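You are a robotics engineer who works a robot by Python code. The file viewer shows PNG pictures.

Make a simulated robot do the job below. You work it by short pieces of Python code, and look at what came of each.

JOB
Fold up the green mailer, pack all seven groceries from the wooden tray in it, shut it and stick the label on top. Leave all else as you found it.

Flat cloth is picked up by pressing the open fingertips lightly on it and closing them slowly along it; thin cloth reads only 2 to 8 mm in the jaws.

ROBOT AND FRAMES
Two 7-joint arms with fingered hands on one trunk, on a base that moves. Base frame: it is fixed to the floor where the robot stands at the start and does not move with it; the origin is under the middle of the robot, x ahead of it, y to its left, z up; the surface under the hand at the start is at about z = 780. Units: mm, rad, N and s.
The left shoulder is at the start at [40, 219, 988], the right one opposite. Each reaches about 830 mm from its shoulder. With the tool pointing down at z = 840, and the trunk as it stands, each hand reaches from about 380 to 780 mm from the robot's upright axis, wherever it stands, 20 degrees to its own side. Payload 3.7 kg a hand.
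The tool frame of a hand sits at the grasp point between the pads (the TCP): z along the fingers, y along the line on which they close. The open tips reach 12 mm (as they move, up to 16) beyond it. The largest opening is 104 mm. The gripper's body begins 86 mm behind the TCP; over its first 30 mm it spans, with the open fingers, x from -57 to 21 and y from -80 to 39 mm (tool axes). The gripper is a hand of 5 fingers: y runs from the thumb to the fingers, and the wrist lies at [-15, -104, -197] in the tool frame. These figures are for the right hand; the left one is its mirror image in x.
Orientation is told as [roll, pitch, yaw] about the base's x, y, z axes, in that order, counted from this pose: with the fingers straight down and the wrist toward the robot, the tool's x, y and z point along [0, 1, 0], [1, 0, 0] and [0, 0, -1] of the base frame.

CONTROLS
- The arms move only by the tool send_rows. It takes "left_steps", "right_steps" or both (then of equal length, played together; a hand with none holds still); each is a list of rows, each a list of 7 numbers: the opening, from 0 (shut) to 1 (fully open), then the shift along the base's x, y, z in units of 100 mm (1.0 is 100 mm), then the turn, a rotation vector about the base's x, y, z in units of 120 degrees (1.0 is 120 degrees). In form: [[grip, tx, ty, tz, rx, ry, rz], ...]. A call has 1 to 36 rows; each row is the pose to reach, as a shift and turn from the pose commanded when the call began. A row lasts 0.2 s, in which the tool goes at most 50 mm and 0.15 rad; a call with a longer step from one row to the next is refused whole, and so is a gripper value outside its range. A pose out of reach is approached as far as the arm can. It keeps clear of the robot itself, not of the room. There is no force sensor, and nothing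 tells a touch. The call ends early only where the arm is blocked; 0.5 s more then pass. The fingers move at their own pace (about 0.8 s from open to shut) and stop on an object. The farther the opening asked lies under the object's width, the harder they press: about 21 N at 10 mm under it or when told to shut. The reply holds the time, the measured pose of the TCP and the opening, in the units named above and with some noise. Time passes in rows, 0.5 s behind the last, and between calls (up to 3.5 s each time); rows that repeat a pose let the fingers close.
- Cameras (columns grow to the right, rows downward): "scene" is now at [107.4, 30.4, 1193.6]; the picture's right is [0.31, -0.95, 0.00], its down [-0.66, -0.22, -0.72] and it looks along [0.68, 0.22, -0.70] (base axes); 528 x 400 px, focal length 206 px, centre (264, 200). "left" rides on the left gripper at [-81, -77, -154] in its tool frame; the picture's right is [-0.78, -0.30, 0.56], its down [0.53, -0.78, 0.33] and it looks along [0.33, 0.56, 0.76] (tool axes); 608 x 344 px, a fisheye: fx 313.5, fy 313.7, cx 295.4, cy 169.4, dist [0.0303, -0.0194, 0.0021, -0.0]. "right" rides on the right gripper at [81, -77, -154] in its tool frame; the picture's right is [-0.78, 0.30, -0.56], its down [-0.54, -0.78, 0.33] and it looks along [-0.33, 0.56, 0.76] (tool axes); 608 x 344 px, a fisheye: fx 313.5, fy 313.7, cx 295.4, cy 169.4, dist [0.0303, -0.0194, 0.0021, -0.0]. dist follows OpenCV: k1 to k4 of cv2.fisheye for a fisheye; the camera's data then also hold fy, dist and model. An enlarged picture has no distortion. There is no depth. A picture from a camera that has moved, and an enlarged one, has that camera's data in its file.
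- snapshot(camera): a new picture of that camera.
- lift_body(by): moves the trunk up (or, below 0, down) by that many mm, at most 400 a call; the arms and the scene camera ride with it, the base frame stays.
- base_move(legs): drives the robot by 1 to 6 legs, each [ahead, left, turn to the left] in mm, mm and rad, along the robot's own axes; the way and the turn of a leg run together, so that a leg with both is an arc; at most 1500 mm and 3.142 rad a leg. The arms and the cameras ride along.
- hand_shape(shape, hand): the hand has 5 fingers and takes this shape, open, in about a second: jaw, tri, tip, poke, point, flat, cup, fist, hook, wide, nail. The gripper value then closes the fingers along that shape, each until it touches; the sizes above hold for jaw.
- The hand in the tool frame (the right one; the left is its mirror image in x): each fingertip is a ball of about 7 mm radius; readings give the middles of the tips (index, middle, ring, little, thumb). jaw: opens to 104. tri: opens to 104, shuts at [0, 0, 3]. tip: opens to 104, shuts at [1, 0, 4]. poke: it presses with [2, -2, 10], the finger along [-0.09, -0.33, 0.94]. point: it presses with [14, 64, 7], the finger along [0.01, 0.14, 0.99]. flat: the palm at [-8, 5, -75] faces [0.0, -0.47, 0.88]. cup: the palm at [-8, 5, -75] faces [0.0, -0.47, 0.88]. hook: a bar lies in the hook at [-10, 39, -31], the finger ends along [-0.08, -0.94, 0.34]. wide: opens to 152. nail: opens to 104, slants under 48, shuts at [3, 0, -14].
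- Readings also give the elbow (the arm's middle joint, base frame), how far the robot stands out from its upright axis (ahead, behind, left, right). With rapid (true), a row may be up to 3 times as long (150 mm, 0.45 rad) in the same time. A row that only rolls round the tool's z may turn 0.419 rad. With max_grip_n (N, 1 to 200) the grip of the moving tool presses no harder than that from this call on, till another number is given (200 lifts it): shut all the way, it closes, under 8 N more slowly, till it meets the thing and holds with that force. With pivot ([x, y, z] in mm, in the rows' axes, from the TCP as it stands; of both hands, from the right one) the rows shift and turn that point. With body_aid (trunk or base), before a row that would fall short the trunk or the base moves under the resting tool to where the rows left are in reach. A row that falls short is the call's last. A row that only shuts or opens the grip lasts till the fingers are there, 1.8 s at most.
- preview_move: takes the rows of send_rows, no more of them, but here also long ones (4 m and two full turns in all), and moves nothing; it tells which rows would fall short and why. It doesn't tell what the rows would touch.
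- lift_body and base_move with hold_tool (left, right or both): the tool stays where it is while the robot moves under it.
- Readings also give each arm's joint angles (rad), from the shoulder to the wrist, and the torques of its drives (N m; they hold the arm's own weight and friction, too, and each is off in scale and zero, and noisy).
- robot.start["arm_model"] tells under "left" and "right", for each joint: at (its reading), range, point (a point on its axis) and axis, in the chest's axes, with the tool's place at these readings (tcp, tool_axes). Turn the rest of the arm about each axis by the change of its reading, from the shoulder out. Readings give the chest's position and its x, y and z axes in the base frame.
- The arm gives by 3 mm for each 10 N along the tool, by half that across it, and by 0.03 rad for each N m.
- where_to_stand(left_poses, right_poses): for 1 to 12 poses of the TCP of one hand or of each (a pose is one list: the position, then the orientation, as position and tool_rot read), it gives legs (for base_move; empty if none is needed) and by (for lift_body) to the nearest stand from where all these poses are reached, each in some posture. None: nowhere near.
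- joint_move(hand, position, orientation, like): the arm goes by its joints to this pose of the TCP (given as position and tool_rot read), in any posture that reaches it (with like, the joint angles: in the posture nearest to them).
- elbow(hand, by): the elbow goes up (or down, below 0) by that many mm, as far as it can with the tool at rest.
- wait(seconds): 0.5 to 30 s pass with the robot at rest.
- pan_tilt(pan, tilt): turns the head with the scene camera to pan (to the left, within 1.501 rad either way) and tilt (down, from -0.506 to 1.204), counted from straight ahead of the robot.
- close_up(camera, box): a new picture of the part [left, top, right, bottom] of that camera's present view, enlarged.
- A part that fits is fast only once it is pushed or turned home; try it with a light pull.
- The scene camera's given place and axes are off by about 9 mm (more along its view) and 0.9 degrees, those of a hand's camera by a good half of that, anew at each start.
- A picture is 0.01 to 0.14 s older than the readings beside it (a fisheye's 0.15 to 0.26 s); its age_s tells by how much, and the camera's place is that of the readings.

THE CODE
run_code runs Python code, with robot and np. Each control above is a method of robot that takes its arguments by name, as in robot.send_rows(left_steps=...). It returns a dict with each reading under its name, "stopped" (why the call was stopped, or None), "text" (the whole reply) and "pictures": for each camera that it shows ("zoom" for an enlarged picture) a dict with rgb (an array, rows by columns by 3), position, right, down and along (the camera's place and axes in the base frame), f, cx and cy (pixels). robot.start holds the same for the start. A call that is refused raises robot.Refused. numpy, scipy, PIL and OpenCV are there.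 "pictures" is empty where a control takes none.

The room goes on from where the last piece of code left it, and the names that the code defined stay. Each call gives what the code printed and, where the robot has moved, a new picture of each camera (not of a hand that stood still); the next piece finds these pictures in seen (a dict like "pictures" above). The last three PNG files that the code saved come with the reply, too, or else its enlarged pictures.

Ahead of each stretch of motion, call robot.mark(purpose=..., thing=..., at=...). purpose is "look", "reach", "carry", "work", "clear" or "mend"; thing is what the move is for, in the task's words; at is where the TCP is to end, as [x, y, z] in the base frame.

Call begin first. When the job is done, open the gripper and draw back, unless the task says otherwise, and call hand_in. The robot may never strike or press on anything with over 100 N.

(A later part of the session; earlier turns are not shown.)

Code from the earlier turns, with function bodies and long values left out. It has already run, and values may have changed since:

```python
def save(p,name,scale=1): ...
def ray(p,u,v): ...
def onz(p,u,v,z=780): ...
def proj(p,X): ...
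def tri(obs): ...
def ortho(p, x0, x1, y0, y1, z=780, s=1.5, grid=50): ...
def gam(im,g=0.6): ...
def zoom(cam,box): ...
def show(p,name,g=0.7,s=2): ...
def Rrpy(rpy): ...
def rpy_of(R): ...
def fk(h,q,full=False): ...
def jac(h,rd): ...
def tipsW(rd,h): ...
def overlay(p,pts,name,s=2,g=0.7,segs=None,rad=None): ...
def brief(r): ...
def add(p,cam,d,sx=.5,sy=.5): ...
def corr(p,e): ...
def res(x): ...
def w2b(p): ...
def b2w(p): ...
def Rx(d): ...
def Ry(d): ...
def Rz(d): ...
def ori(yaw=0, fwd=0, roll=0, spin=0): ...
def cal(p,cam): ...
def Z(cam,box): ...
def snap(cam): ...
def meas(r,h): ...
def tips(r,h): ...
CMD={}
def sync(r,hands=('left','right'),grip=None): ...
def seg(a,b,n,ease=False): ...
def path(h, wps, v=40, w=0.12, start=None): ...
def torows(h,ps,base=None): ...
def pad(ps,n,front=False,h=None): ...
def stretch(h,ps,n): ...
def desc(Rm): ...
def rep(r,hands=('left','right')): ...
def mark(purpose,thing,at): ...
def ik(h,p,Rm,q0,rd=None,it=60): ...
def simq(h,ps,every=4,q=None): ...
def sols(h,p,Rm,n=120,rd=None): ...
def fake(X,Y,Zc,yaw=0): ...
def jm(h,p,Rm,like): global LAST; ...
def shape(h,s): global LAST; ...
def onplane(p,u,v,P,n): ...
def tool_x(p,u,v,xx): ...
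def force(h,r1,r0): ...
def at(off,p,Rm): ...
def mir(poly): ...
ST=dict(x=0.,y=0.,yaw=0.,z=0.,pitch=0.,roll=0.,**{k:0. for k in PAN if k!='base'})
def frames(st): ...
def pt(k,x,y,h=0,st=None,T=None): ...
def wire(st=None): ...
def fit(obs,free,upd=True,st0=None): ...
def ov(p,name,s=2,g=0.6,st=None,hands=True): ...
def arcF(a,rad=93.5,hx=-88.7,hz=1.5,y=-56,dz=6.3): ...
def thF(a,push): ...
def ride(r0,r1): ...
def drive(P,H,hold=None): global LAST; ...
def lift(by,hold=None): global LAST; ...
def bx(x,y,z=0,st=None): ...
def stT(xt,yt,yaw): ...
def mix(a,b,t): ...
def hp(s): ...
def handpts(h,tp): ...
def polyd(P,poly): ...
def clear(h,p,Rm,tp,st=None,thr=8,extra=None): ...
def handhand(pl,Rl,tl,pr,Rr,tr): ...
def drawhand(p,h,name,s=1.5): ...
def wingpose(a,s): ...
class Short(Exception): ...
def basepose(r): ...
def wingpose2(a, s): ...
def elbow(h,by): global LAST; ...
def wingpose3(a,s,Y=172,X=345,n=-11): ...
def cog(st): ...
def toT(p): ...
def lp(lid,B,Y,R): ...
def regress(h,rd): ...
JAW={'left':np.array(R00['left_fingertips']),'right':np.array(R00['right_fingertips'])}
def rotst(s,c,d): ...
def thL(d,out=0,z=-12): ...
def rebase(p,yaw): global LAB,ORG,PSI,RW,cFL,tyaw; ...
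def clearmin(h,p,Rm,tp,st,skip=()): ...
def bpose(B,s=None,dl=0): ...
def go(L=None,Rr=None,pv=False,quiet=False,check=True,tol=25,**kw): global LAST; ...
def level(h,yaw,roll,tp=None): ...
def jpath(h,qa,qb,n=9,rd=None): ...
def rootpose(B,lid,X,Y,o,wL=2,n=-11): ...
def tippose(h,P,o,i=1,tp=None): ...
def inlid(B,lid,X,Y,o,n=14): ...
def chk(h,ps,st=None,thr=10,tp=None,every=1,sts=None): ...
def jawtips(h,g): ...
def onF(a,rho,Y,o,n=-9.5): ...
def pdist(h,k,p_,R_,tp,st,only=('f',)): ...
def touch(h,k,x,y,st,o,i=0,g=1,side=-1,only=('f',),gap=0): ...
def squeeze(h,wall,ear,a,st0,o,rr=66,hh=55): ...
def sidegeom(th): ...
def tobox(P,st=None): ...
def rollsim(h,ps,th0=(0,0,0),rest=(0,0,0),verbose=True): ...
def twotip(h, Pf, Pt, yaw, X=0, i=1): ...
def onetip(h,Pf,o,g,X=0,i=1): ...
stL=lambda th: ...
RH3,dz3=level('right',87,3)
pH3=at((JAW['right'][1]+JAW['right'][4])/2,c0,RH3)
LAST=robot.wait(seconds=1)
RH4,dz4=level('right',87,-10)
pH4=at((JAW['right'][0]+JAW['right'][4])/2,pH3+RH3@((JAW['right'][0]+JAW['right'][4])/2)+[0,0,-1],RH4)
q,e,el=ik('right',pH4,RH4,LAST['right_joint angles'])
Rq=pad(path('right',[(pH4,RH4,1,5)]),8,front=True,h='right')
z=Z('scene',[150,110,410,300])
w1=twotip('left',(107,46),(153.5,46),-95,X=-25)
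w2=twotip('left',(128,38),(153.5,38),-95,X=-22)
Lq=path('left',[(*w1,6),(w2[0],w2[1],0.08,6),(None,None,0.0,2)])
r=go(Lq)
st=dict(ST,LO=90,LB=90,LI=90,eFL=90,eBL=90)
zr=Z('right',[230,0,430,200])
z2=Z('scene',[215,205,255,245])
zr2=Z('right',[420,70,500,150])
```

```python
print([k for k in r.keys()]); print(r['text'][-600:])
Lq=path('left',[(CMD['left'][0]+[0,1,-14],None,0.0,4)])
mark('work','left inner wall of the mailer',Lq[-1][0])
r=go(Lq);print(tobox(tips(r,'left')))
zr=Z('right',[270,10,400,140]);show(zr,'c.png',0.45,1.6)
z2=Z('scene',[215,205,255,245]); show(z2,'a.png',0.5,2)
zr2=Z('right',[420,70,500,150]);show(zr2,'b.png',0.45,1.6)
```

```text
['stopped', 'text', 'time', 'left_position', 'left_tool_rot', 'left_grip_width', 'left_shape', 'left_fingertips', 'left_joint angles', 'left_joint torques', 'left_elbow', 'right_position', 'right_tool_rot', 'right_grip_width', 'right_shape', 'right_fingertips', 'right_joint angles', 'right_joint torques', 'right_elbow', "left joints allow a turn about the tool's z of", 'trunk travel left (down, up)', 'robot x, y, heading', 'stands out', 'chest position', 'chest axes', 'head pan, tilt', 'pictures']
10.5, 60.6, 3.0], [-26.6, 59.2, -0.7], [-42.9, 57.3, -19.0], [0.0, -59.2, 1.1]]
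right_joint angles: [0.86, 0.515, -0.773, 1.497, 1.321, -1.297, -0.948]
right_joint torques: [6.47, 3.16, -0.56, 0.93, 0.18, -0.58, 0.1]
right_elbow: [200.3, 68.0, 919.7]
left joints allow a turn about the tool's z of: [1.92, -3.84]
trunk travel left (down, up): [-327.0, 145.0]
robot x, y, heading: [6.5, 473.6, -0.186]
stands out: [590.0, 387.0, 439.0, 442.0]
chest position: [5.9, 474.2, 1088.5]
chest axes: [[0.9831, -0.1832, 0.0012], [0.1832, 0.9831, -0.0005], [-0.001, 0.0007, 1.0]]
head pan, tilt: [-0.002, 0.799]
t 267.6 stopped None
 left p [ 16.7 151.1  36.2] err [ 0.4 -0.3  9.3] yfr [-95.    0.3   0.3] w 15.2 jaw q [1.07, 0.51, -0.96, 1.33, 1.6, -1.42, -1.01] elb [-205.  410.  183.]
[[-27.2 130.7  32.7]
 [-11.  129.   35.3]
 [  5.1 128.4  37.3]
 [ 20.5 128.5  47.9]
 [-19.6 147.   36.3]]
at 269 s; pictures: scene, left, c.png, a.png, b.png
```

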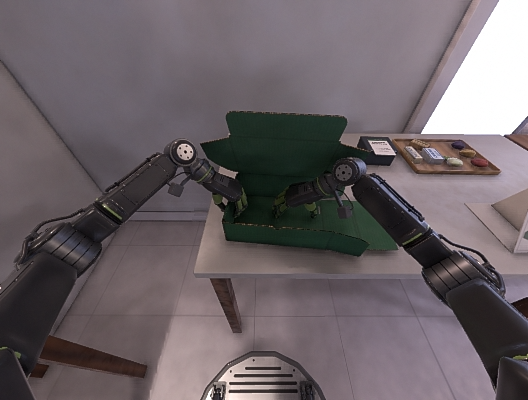

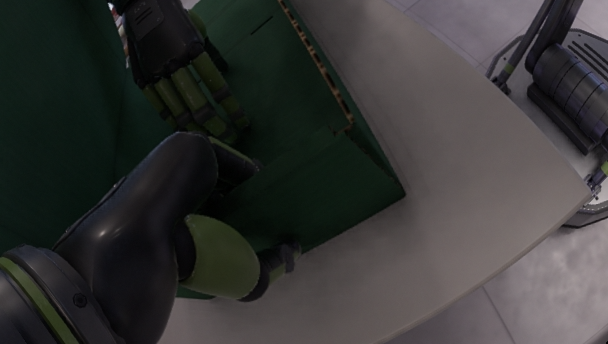

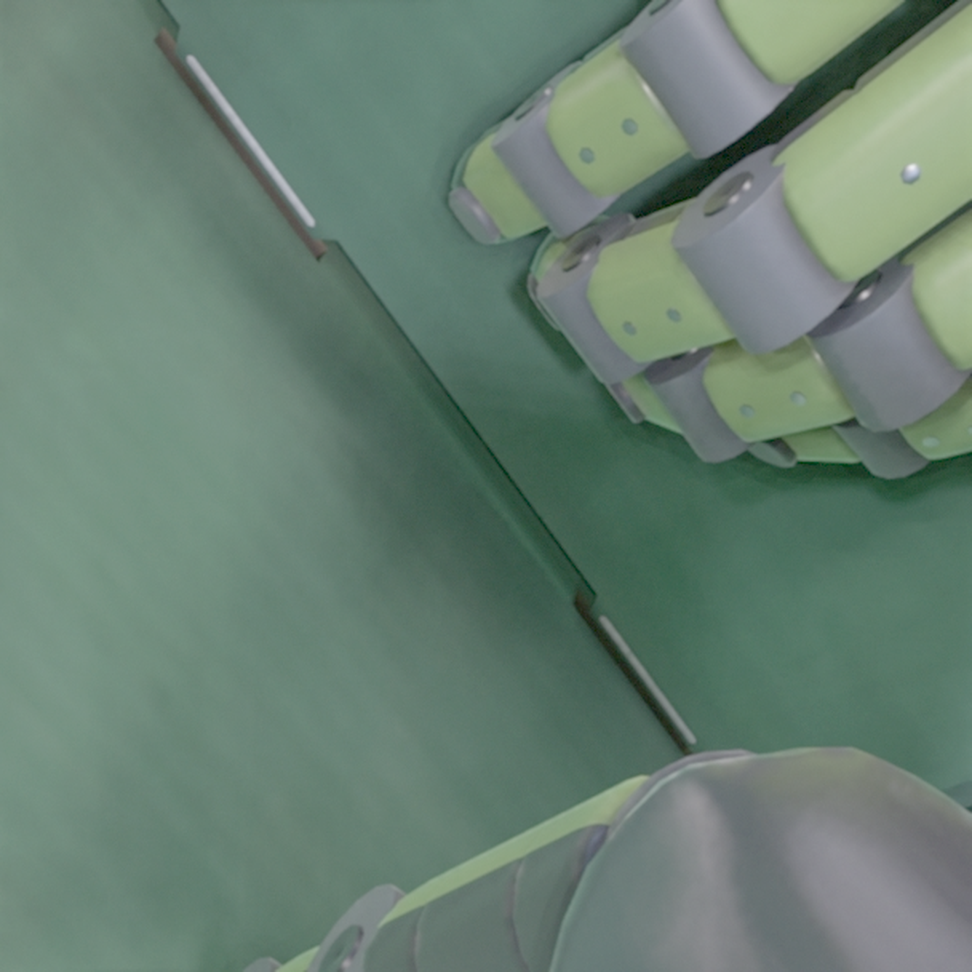

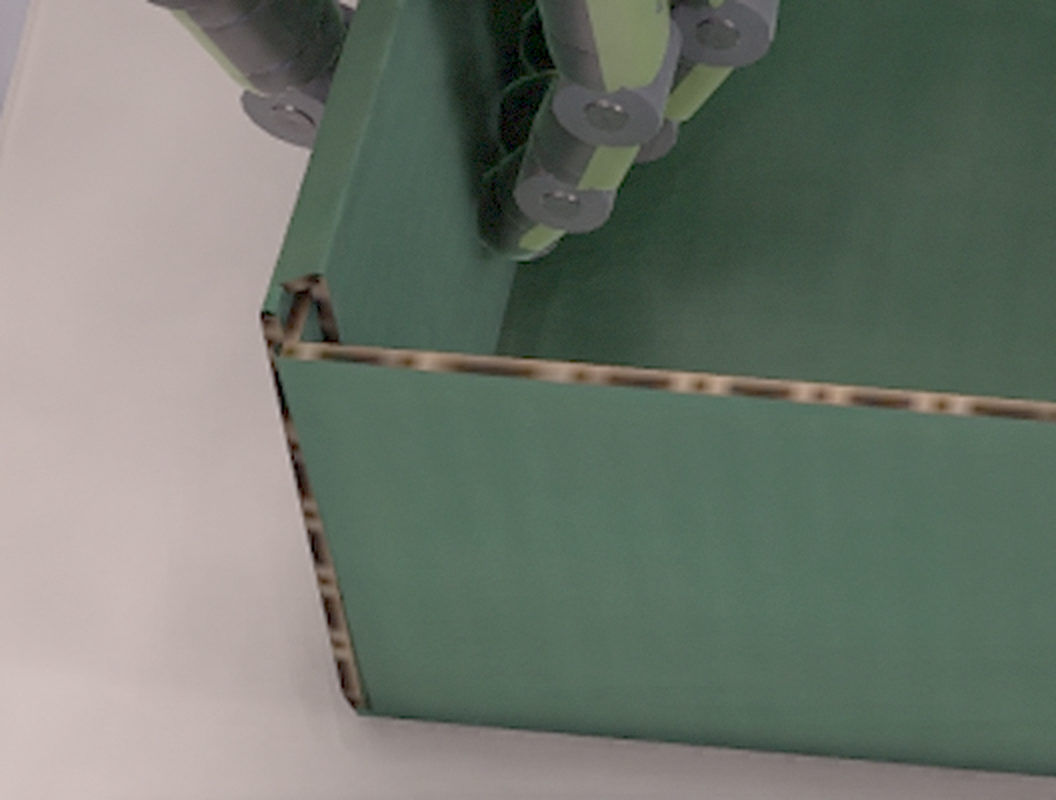

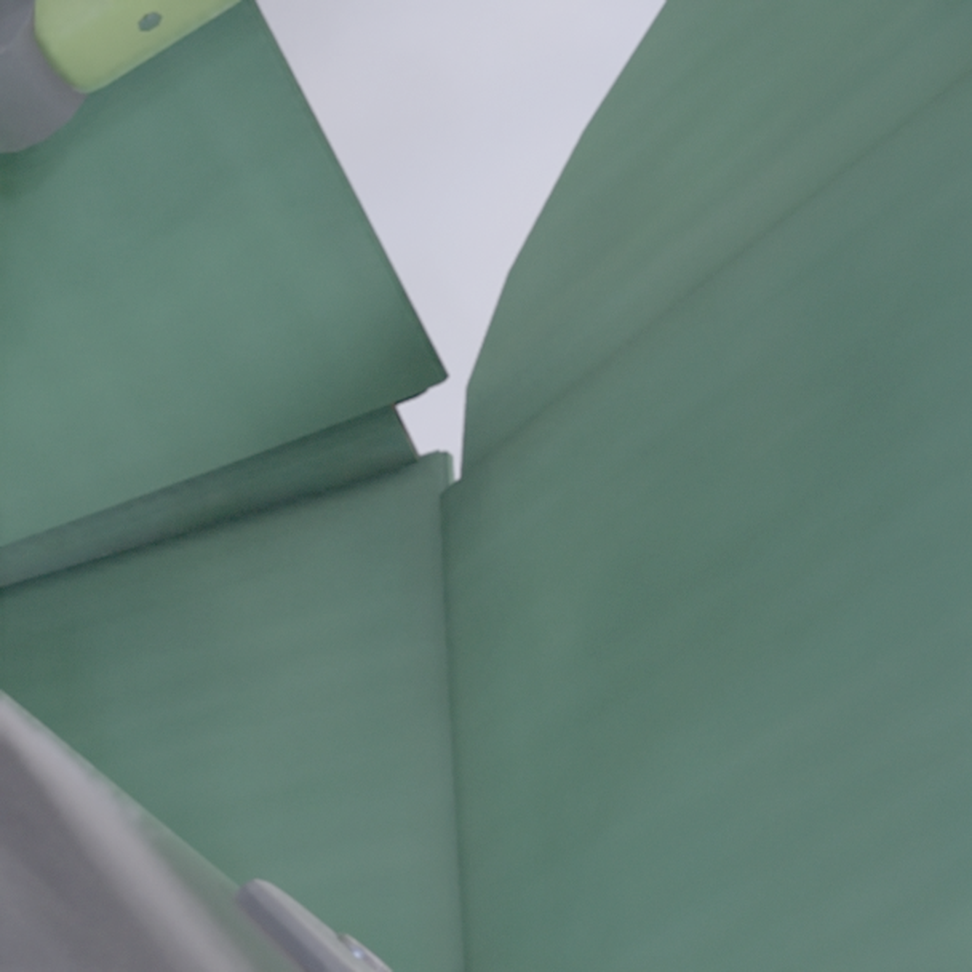

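```python
Lq=path('left',[(CMD['left'][0]*[1,1,0]+[0,0,10],None,0.0,5)])
mark('work','left inner wall of the mailer',Lq[-1][0])
r=go(Lq,max_grip_n=10);print(tobox(tips(r,'left')))
zr=Z('right',[270,10,400,140]);show(zr,'c.png',0.45,1.6)
z2=Z('scene',[205,175,275,245]); show(z2,'a.png',0.5,2)
zl=Z('left',[150,130,350,330]);show(zl,'b.png',0.4,1.6)
```

```text
t 270.5 stopped None
 left p [ 17.8 150.   16.8] err [ 1.5 -1.4  6.8] yfr [-95.2   0.2   0.8] w 11.1 jaw q [1.04, 0.5, -0.96, 1.31, 1.58, -1.4, -1.04] elb [-207.  409.  175.]
[[-27.  129.5  13.6]
 [ -8.8 127.7  16.3]
 [  6.6 128.   18. ]
 [ 22.  128.1  30.3]
 [-20.5 148.7  14.2]]
at 272 s; pictures: scene, left, c.png, a.png, b.png
```

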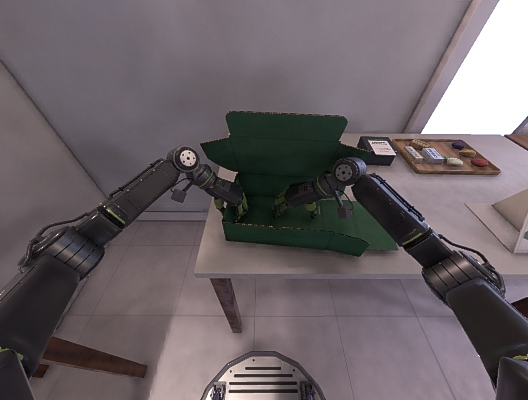

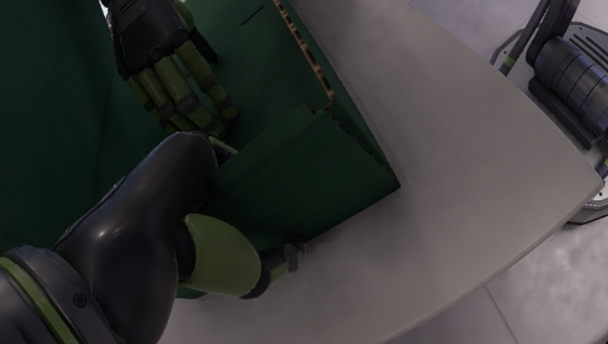

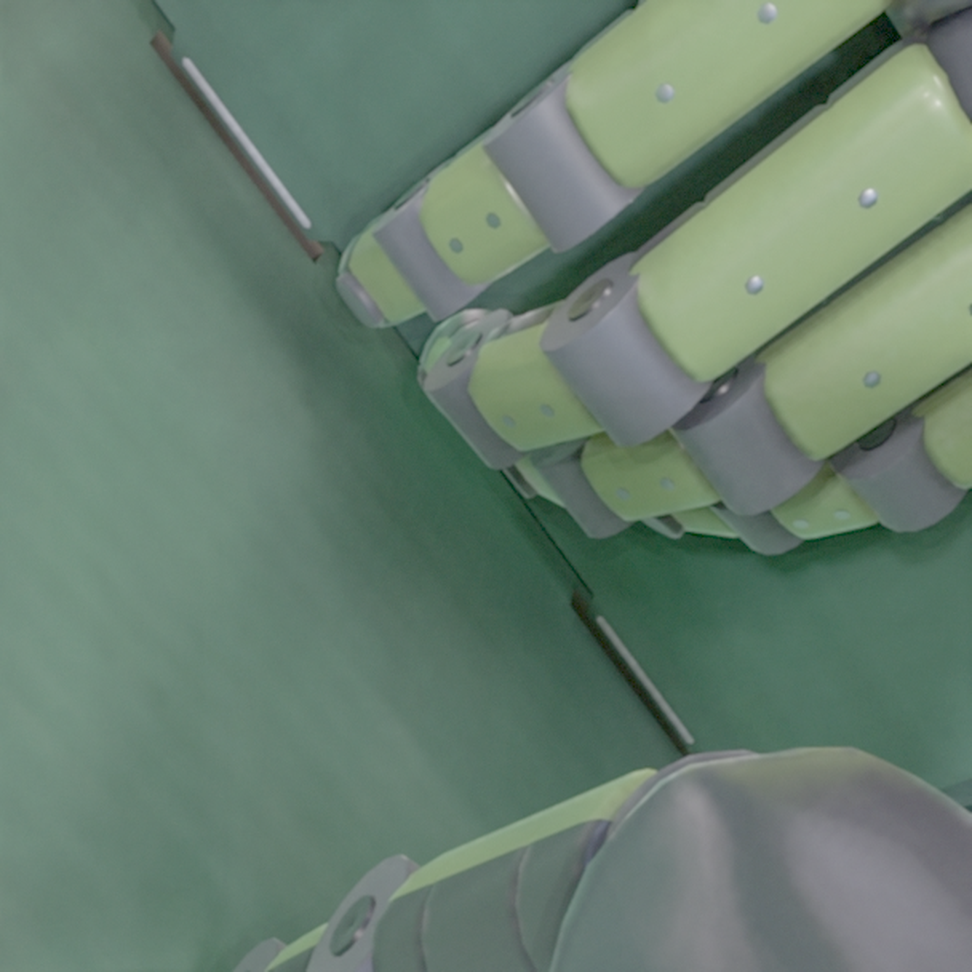

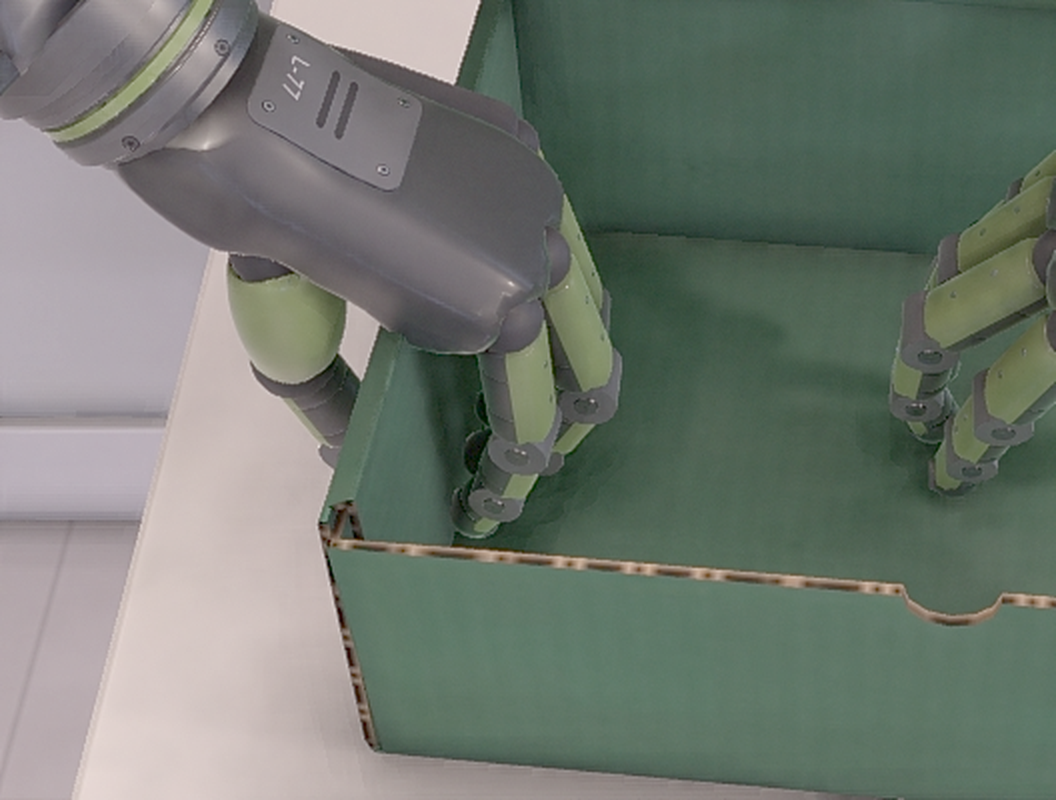

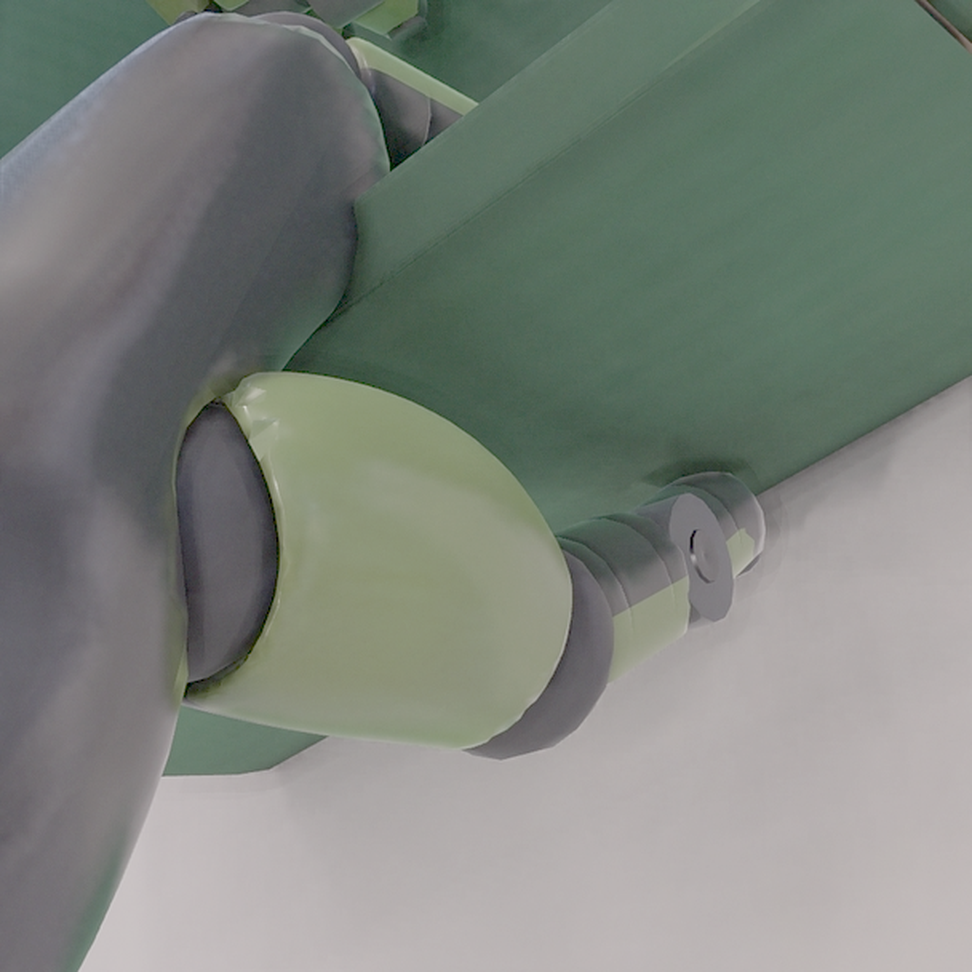

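```python
r0=LAST
Lq=path('left',[(CMD['left'][0]*[1,1,0]+[0,0,-5],None,0.0,3)])
r=go(Lq,tol=35);print(tobox(tips(r,'left')),force('left',r,r0))
zr=Z('right',[270,10,400,140]);show(zr,'c.png',0.45,1.6)
z2=Z('scene',[215,205,255,245]); show(z2,'a.png',0.5,2)
zr2=Z('right',[420,70,500,150]);show(zr2,'b.png',0.45,1.6)
```

```text
t 274.9 stopped None
 left p [ 18.3 148.8  14.5] err [ 1.9 -2.7 19.5] yfr [-95.1   0.1   1.6] w 12.4 jaw q [1.03, 0.5, -0.96, 1.31, 1.57, -1.38, -1.05] elb [-205.  407.  174.]
[[-26.6 128.6  11.3]
 [ -9.1 126.8  12.9]
 [  7.5 128.   14.9]
 [ 22.4 124.4  28. ]
 [-19.8 148.4  12.6]] [  1.5  -2.  -16.3]
at 276 s; pictures: scene, left, c.png, a.png, b.png
```

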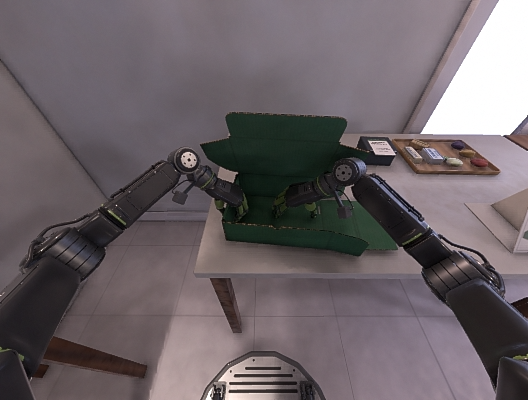

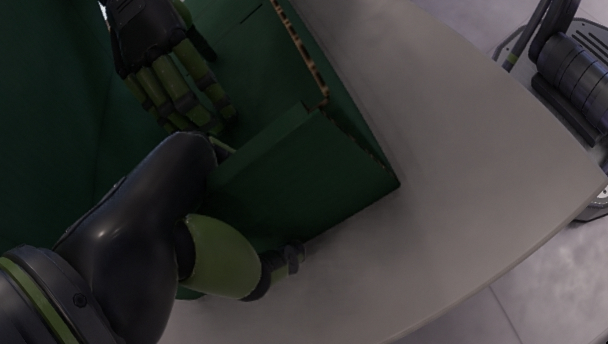

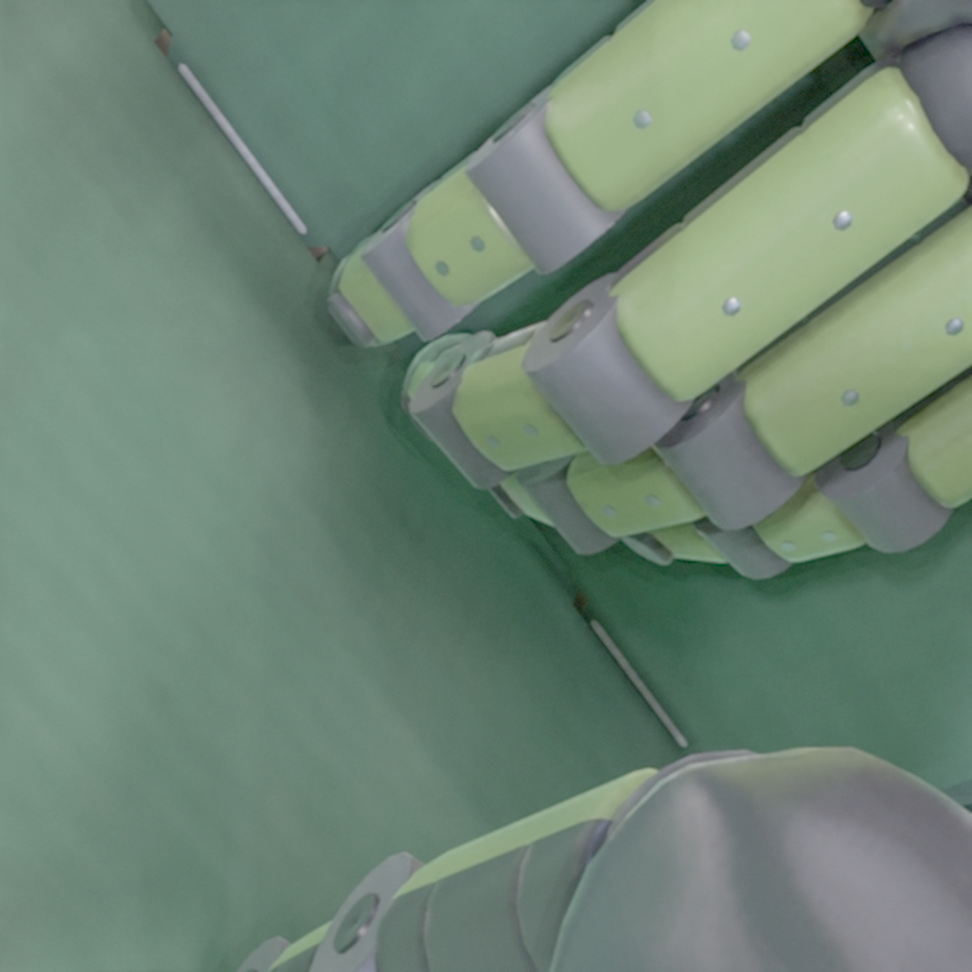

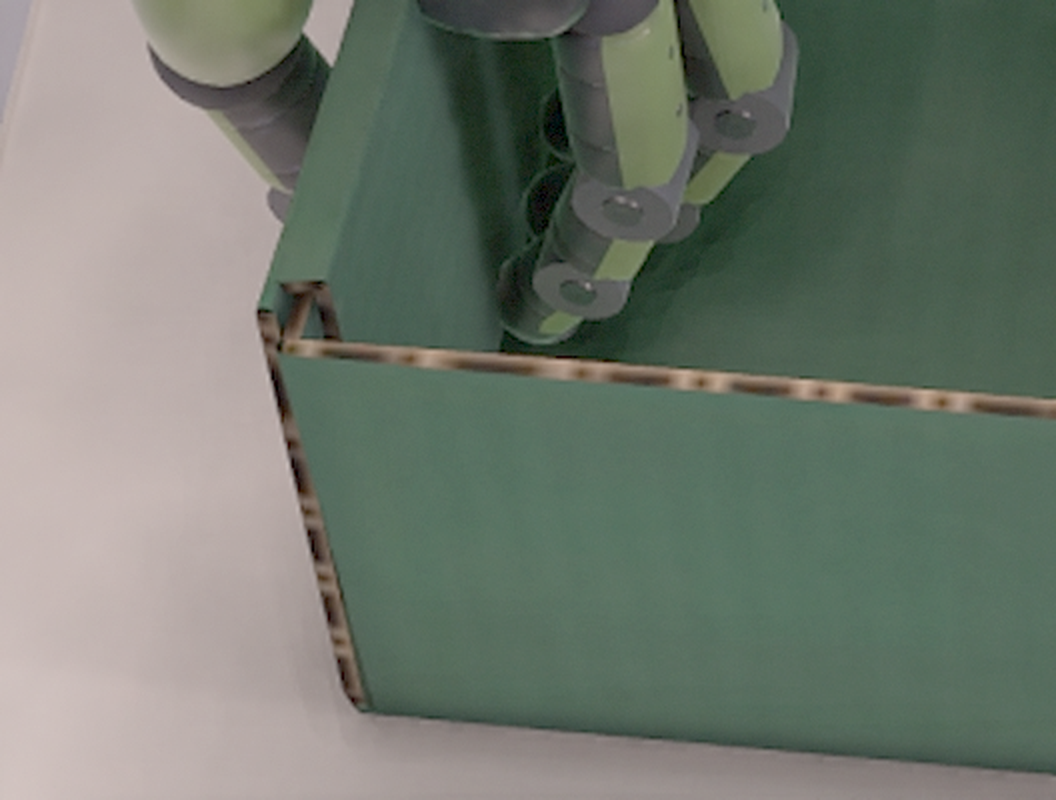

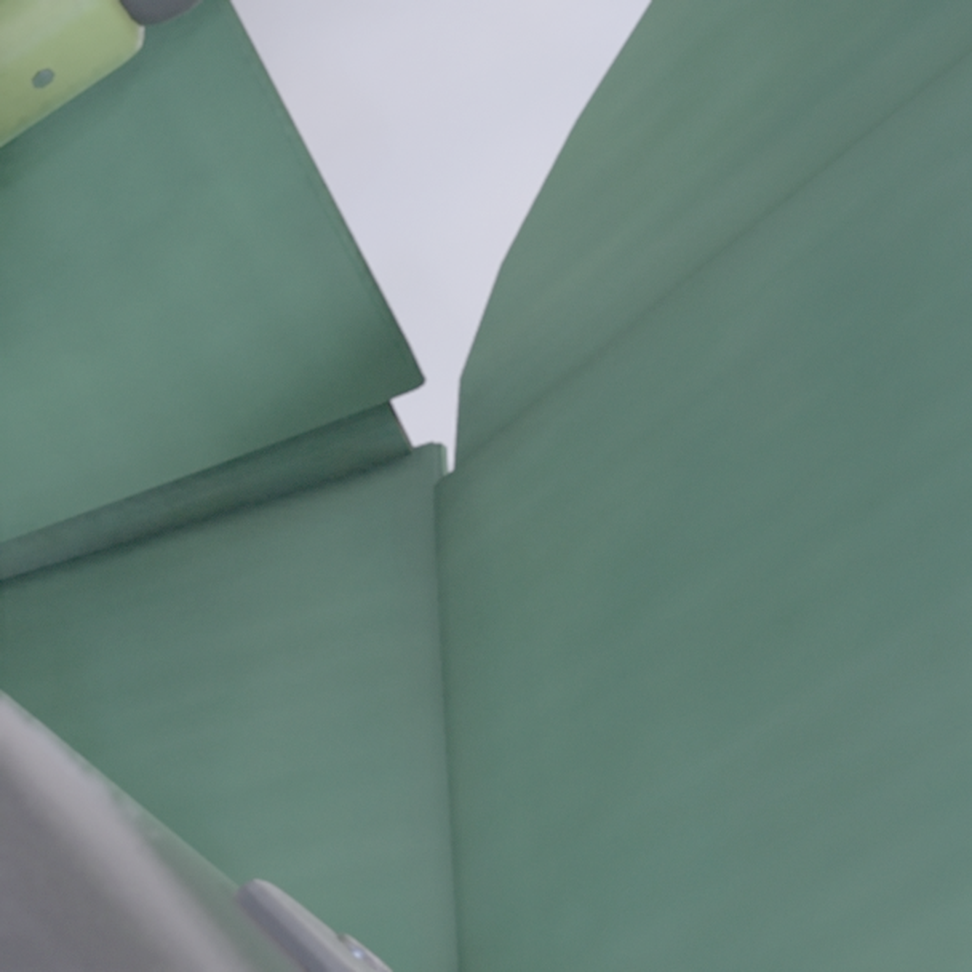

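```python
Lq=path('left',[(CMD['left'][0]*[1,1,0]+[0,0,-14],None,0.0,2)])
r=go(Lq,tol=40);print(tobox(tips(r,'left')),force('left',r,r0))
zr=Z('right',[270,10,340,80]);show(zr,'a.png',0.45,1.6)
pz=meas(r,'left')[0]
Lq=path('left',[(pz*[1,1,0]+[-1,1,20],None,0.0,3),(pz*[1,1,0]+[-1,0,30],None,0.45,3),(pz*[1,1,0]+[-1,0,45],None,0.5,1)])
mark('clear','left inner wall of the mailer',Lq[-1][0])
r=go(Lq,max_grip_n=10);print(tobox(tips(r,'left')))
zr=Z('right',[270,10,400,140]);show(zr,'c.png',0.45,1.6)
z2=Z('scene',[215,205,255,245]); show(z2,'b.png',0.5,2)
```

```text
t 278.8 stopped None
 left p [ 18.3 146.9  12.8] err [ 1.9 -4.5 26.8] yfr [-95.1   0.7   1.7] w 13.2 jaw q [1.03, 0.49, -0.96, 1.3, 1.58, -1.38, -1.06] elb [-207.  410.  171.]
[[-25.7 127.6  10.4]
 [ -9.3 126.   11.4]
 [  7.8 126.2  13.3]
 [ 22.6 122.8  26.5]
 [-20.1 147.8  10.3]] [  5.   -2.  -27.7]
t 281.5 stopped None
 left p [ 18.1 146.2  45.9] err [ 0.8 -0.7  0.9] yfr [-95.   -0.1   0.1] w 51.1 jaw q [1.09, 0.5, -0.97, 1.34, 1.61, -1.43, -0.98] elb [-201.  409.  187.]
[[-25.7 104.4  42.2]
 [ -8.6 103.   41.7]
 [  7.4 103.9  46.6]
 [ 23.9 100.4  57.8]
 [-19.2 169.9  42.9]]
at 282 s; pictures: scene, left, a.png, c.png, b.png
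```

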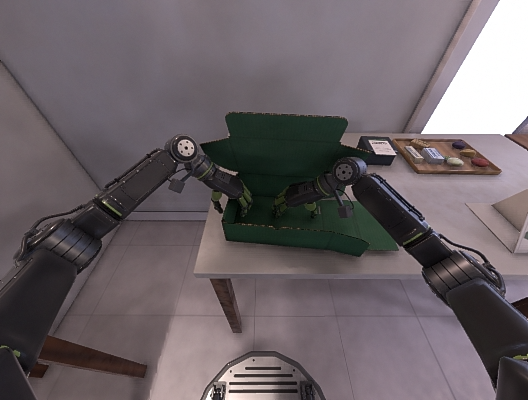

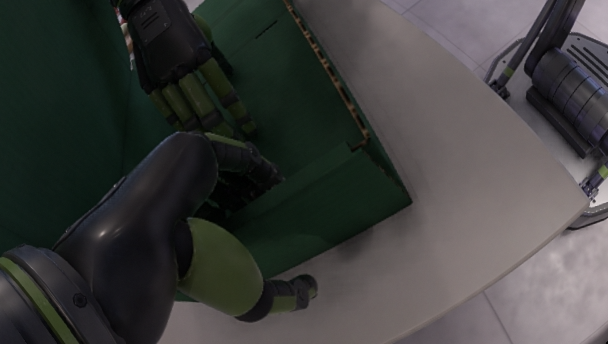

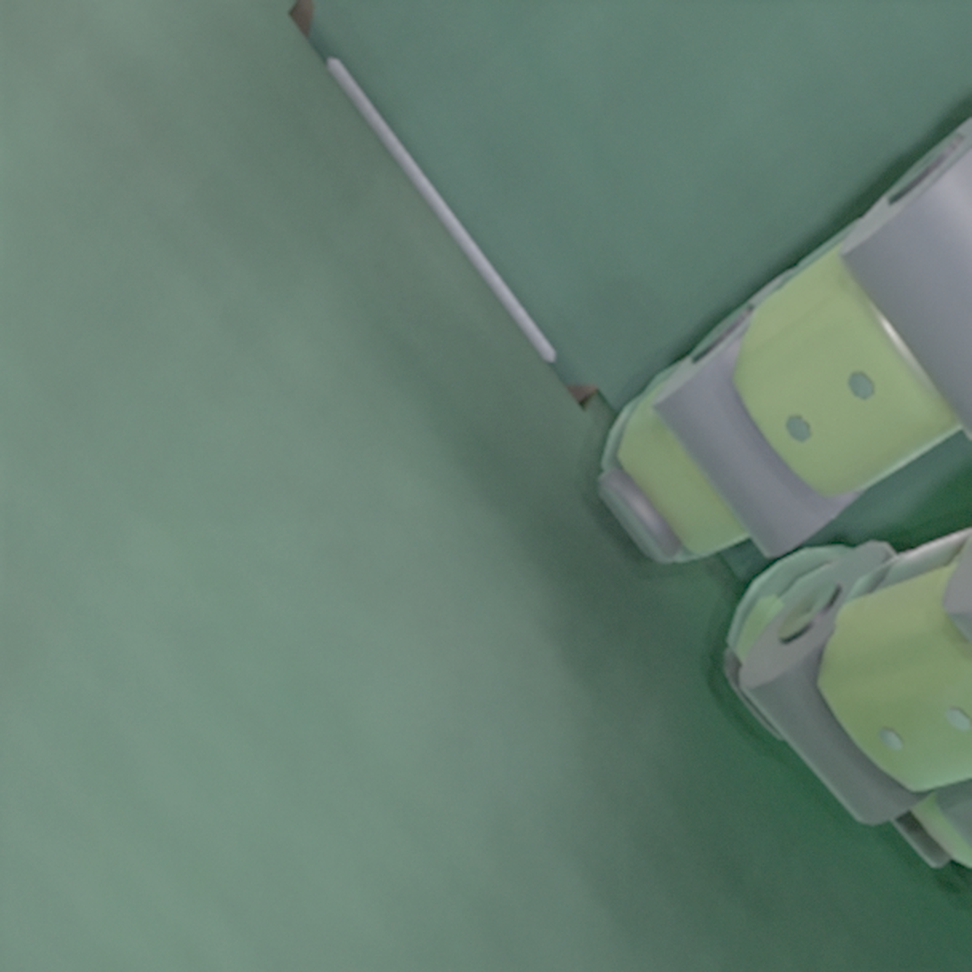

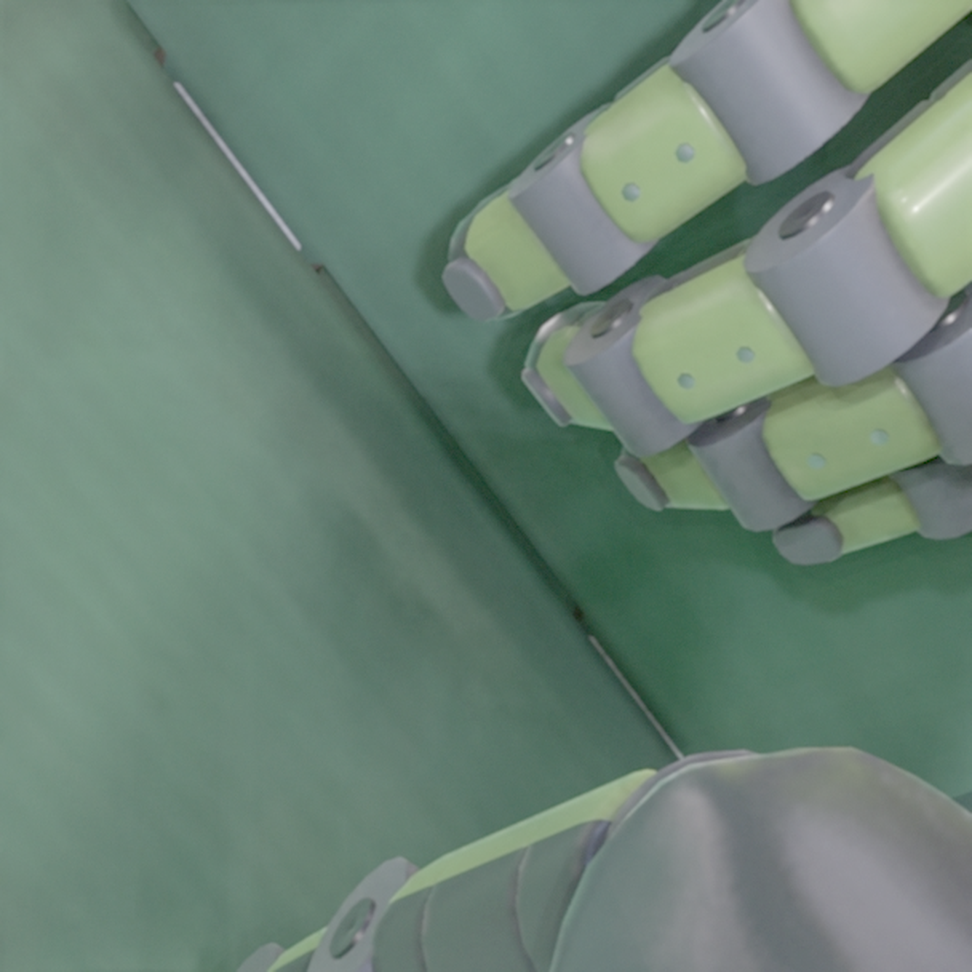

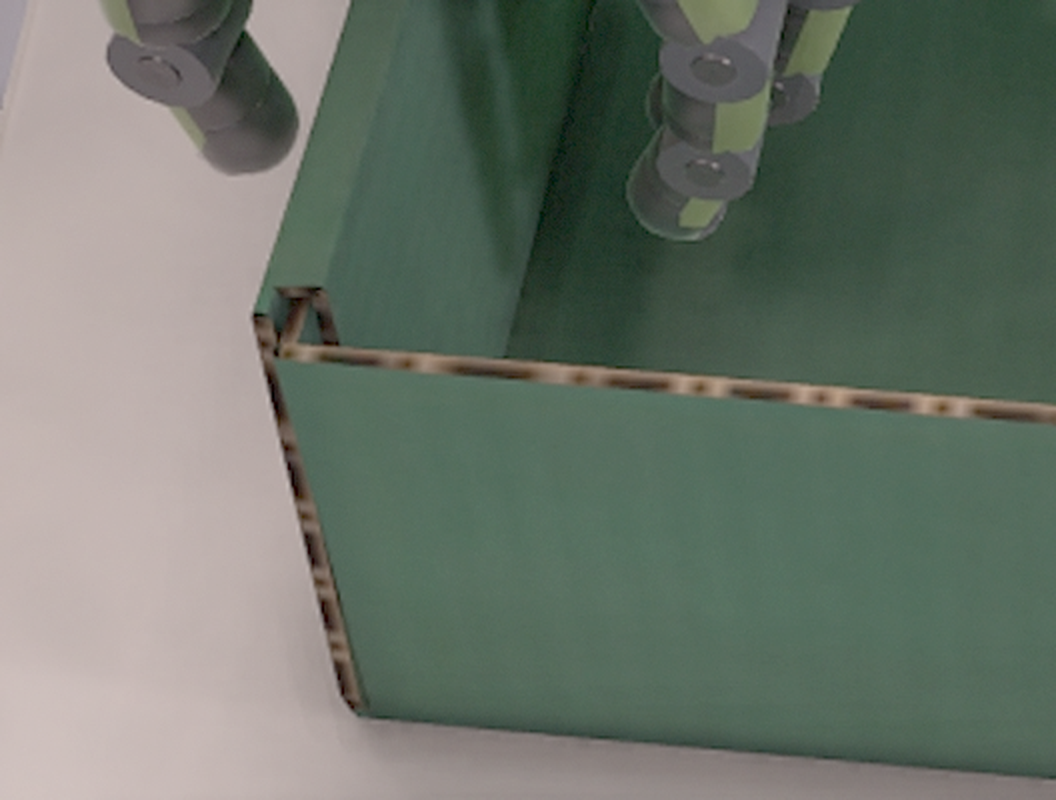

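```python
ST.update(LO=90,LB=90,LI=90,eFL=90,eBL=90)
z=Z('scene',[320,185,420,265]); ov(z,'a.png',2,0.55)
zl=Z('left',[170,0,310,110]);ov(zl,'b.png',1.6,0.5)
zr=Z('right',[0,170,174,344]);ov(zr,'c.png',1.6,0.5)
```

```text
at 285 s; pictures: a.png, b.png, c.png
```

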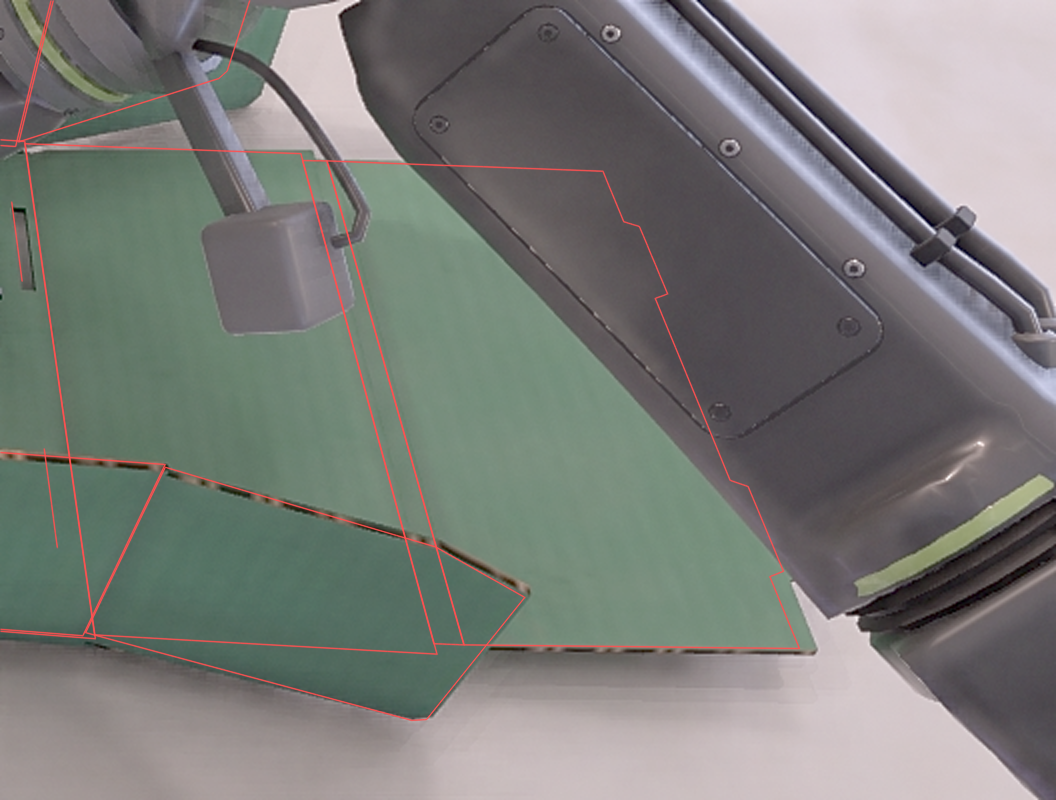

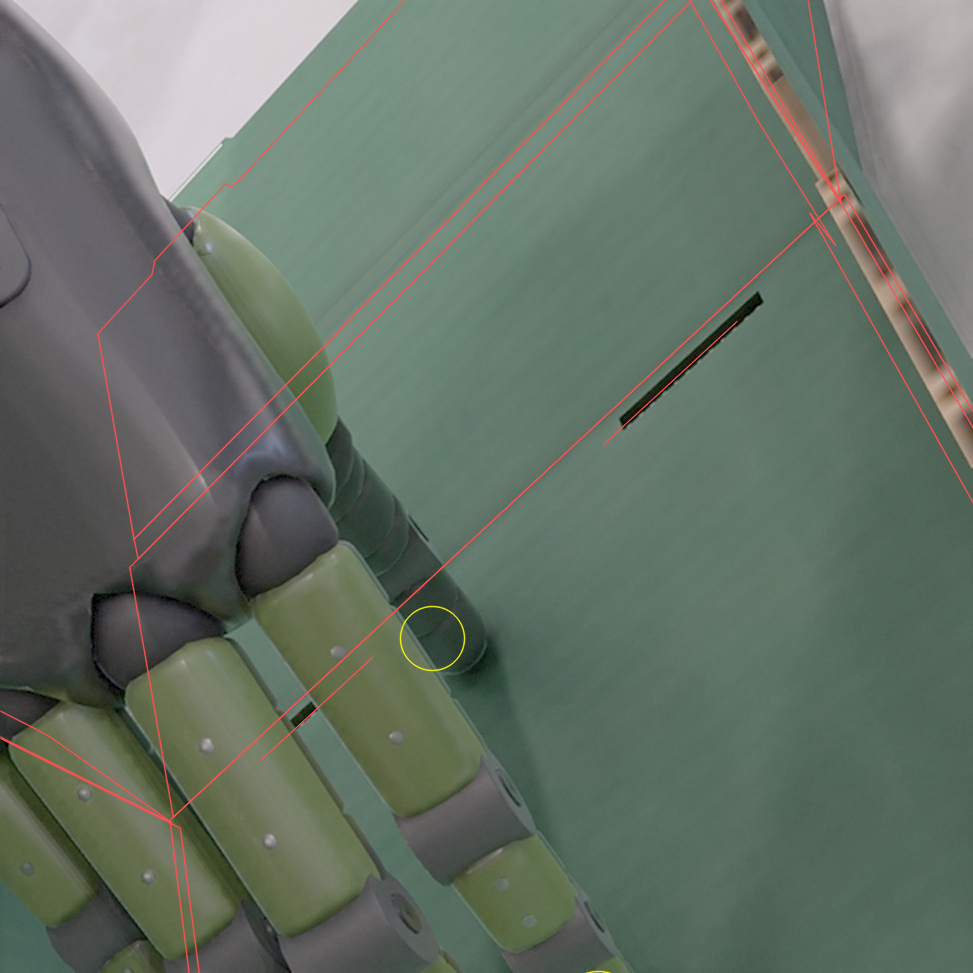

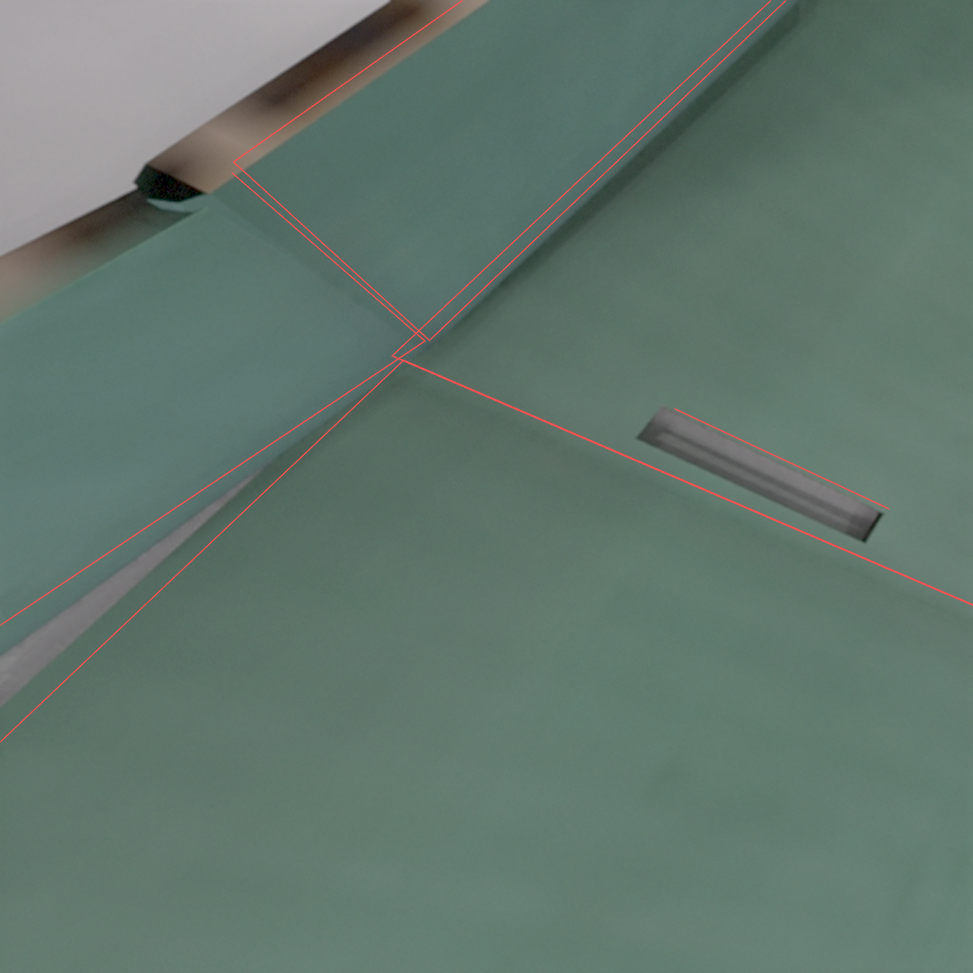

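```python
ST.update(RO=3,RB=2.5,RI=0,eBR=-15,x=25,y=8,yaw=-5.2)
def bpose(h,P,o,g=1,i=None):
    # pose from a point in the box frame; heading relative to the box
    R_=ori(o[0]+ST['yaw'],o[1],o[2]);W=bx(*P)
    return (W if i is None else at(jawtips(h,g)[i],W,R_)),R_,g
def holdpose(h,X,Y,yaw,roll,pre=13):
    R_,dz=level(h,yaw+ST['yaw'],roll);return bx(X,Y,10.5+dz-pre),R_,1
Lw=[bpose('left',(-30,138,80),(-90,0,6),.7),bpose('left',(-35,130,120),(-90,0,10),.9),bpose('left',(-28,55,120),(-90,0,10)),bpose('left',(-8,50,55),(-90,0,8)),holdpose('left',8,50,-90,5,pre=-5),holdpose('left',8,50,-90,5)]
Lq=path('left',Lw);print('left');chk('left',Lq,thr=12)
HL=holdpose('left',8,50,-90,-10)
for l in (10,5,0):
    st=dict(ST,B=85,lid=l);print(l,clear('left',HL[0]+[0,0,13],HL[1],JAW['left'],st=st,thr=12),tobox(pt('wR',271,-215,st=st)).round())
Rw=[bpose('right',(-8,-70,45),(88,2,-10)),bpose('right',(-18,-170,62),(78,6,-8)),bpose('right',(-5,-290,75),(62,12,-2)),bpose('right',(70,-315,72),(52,16,0))]
Rq=path('right',Rw);print('right');chk('right',Rq,thr=12)
n=max(len(Lq),len(Rq));print([handhand(a[0],a[1],jawtips('left',a[2]),b[0],b[1],JAW['right'])[0] for a,b in zip(pad(Lq,n),pad(Rq,n))])
```

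```text
left
0 [  8. 148.  80.]  [1.1, 0.6, -0.9, 1.5, 1.6, -1.4, -0.9] [-209.  428.  197.] []
1 [  5. 144. 100.]  [1.1, 0.6, -0.9, 1.6, 1.6, -1.4, -0.9] [-208.  431.  203.] []
2 [  2. 141. 120.]  [1.1, 0.6, -0.9, 1.6, 1.6, -1.4, -0.9] [-207.  434.  210.] []
3 [  2. 103. 120.]  [1.2, 0.5, -0.9, 1.6, 1.5, -1.4, -0.8] [-193.  410.  210.] []
4 [  2.  65. 120.]  [1.2, 0.4, -1.0, 1.6, 1.5, -1.4, -0.7] [-180.  384.  211.] []
5 [12. 62. 88.]  [1.1, 0.4, -1.0, 1.5, 1.5, -1.3, -0.8] [-182.  376.  198.] []
6 [22. 59. 55.]  [1.1, 0.4, -1.0, 1.4, 1.5, -1.3, -0.9] [-183.  366.  187.] []
7 [37. 57. 19.]  [1.1, 0.3, -1.0, 1.2, 1.5, -1.3, -1.0] [-181.  347.  178.] ['base:f0_8=5', 'base:f1_8=6', 'base:th10=5', 'lid:wrist=7', 'lid:fore=3', 'wL:wrist=3', 'wL:fore=-1', 'table:th10=8']
8 [37. 57.  1.]  [1.1, 0.3, -1.0, 1.2, 1.5, -1.3, -1.0] [-184.  345.  171.] ['base:f0_8=-5', 'base:f1_8=-5', 'base:f2_8=-6', 'base:th10=-5', 'lid:fore=10', 'wL:wrist=10', 'wL:fore=6', 'table:th10=-8']
10 ['base:f0_8=4', 'base:f1_8=0', 'base:f2_8=2', 'base:th10=-0', 'lid:wrist=3', 'wL:wrist=-3', 'table:th10=3'] [ 101. -215.  173.]
5 ['base:f0_8=4', 'base:f1_8=0', 'base:f2_8=2', 'base:th10=-0', 'lid:wrist=12', 'wL:wrist=6', 'table:th10=3'] [ 108. -215.  174.]
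0 ['base:f0_8=4', 'base:f1_8=0', 'base:f2_8=2', 'base:th10=-0', 'table:th10=3'] [ 115. -215.  173.]
right
0 [ 20. -55.  23.]  [0.9, 0.6, -0.8, 1.6, 1.3, -1.3, -0.9] [-241. -324.  137.] ['base:f0_8=10', 'base:f1_8=12', 'base:th10=8', 'table:th10=11']
1 [ 11. -61.  45.]  [0.9, 0.6, -0.7, 1.7, 1.3, -1.3, -0.8] [-244. -335.  143.] []
2 [  4. -94.  51.]  [0.8, 0.7, -0.7, 1.7, 1.4, -1.3, -0.8] [-263. -359.  145.] []
3 [  -2. -127.   56.]  [0.8, 0.8, -0.6, 1.7, 1.4, -1.3, -0.8] [-283. -381.  149.] []
4 [  -8. -160.   62.]  [0.7, 0.8, -0.5, 1.8, 1.5, -1.3, -0.8] [-304. -401.  155.] []
5 [  -8. -190.   65.]  [0.7, 0.9, -0.5, 1.7, 1.5, -1.3, -0.8] [-320. -414.  161.] []
6 [  -7. -220.   69.]  [0.6, 1.0, -0.4, 1.7, 1.6, -1.2, -0.8] [-335. -426.  167.] []
7 [  -7. -250.   72.]  [0.6, 1.0, -0.4, 1.7, 1.7, -1.2, -0.8] [-349. -435.  174.] []
8 [  -6. -280.   75.]  [0.5, 1.1, -0.3, 1.6, 1.7, -1.2, -0.8] [-360. -443.  180.] []
9 [  30. -296.   74.]  [0.6, 1.0, -0.4, 1.5, 1.7, -1.2, -0.9] [-339. -431.  174.] []
10 [  66. -312.   72.]  [0.7, 0.9, -0.4, 1.3, 1.7, -1.2, -0.9] [-315. -417.  171.] []
[73, 71, 101, 95, 89, 114, 141, 174, 208, 227, 253]
at 285 s; pictures: none, as the robot has not moved
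```

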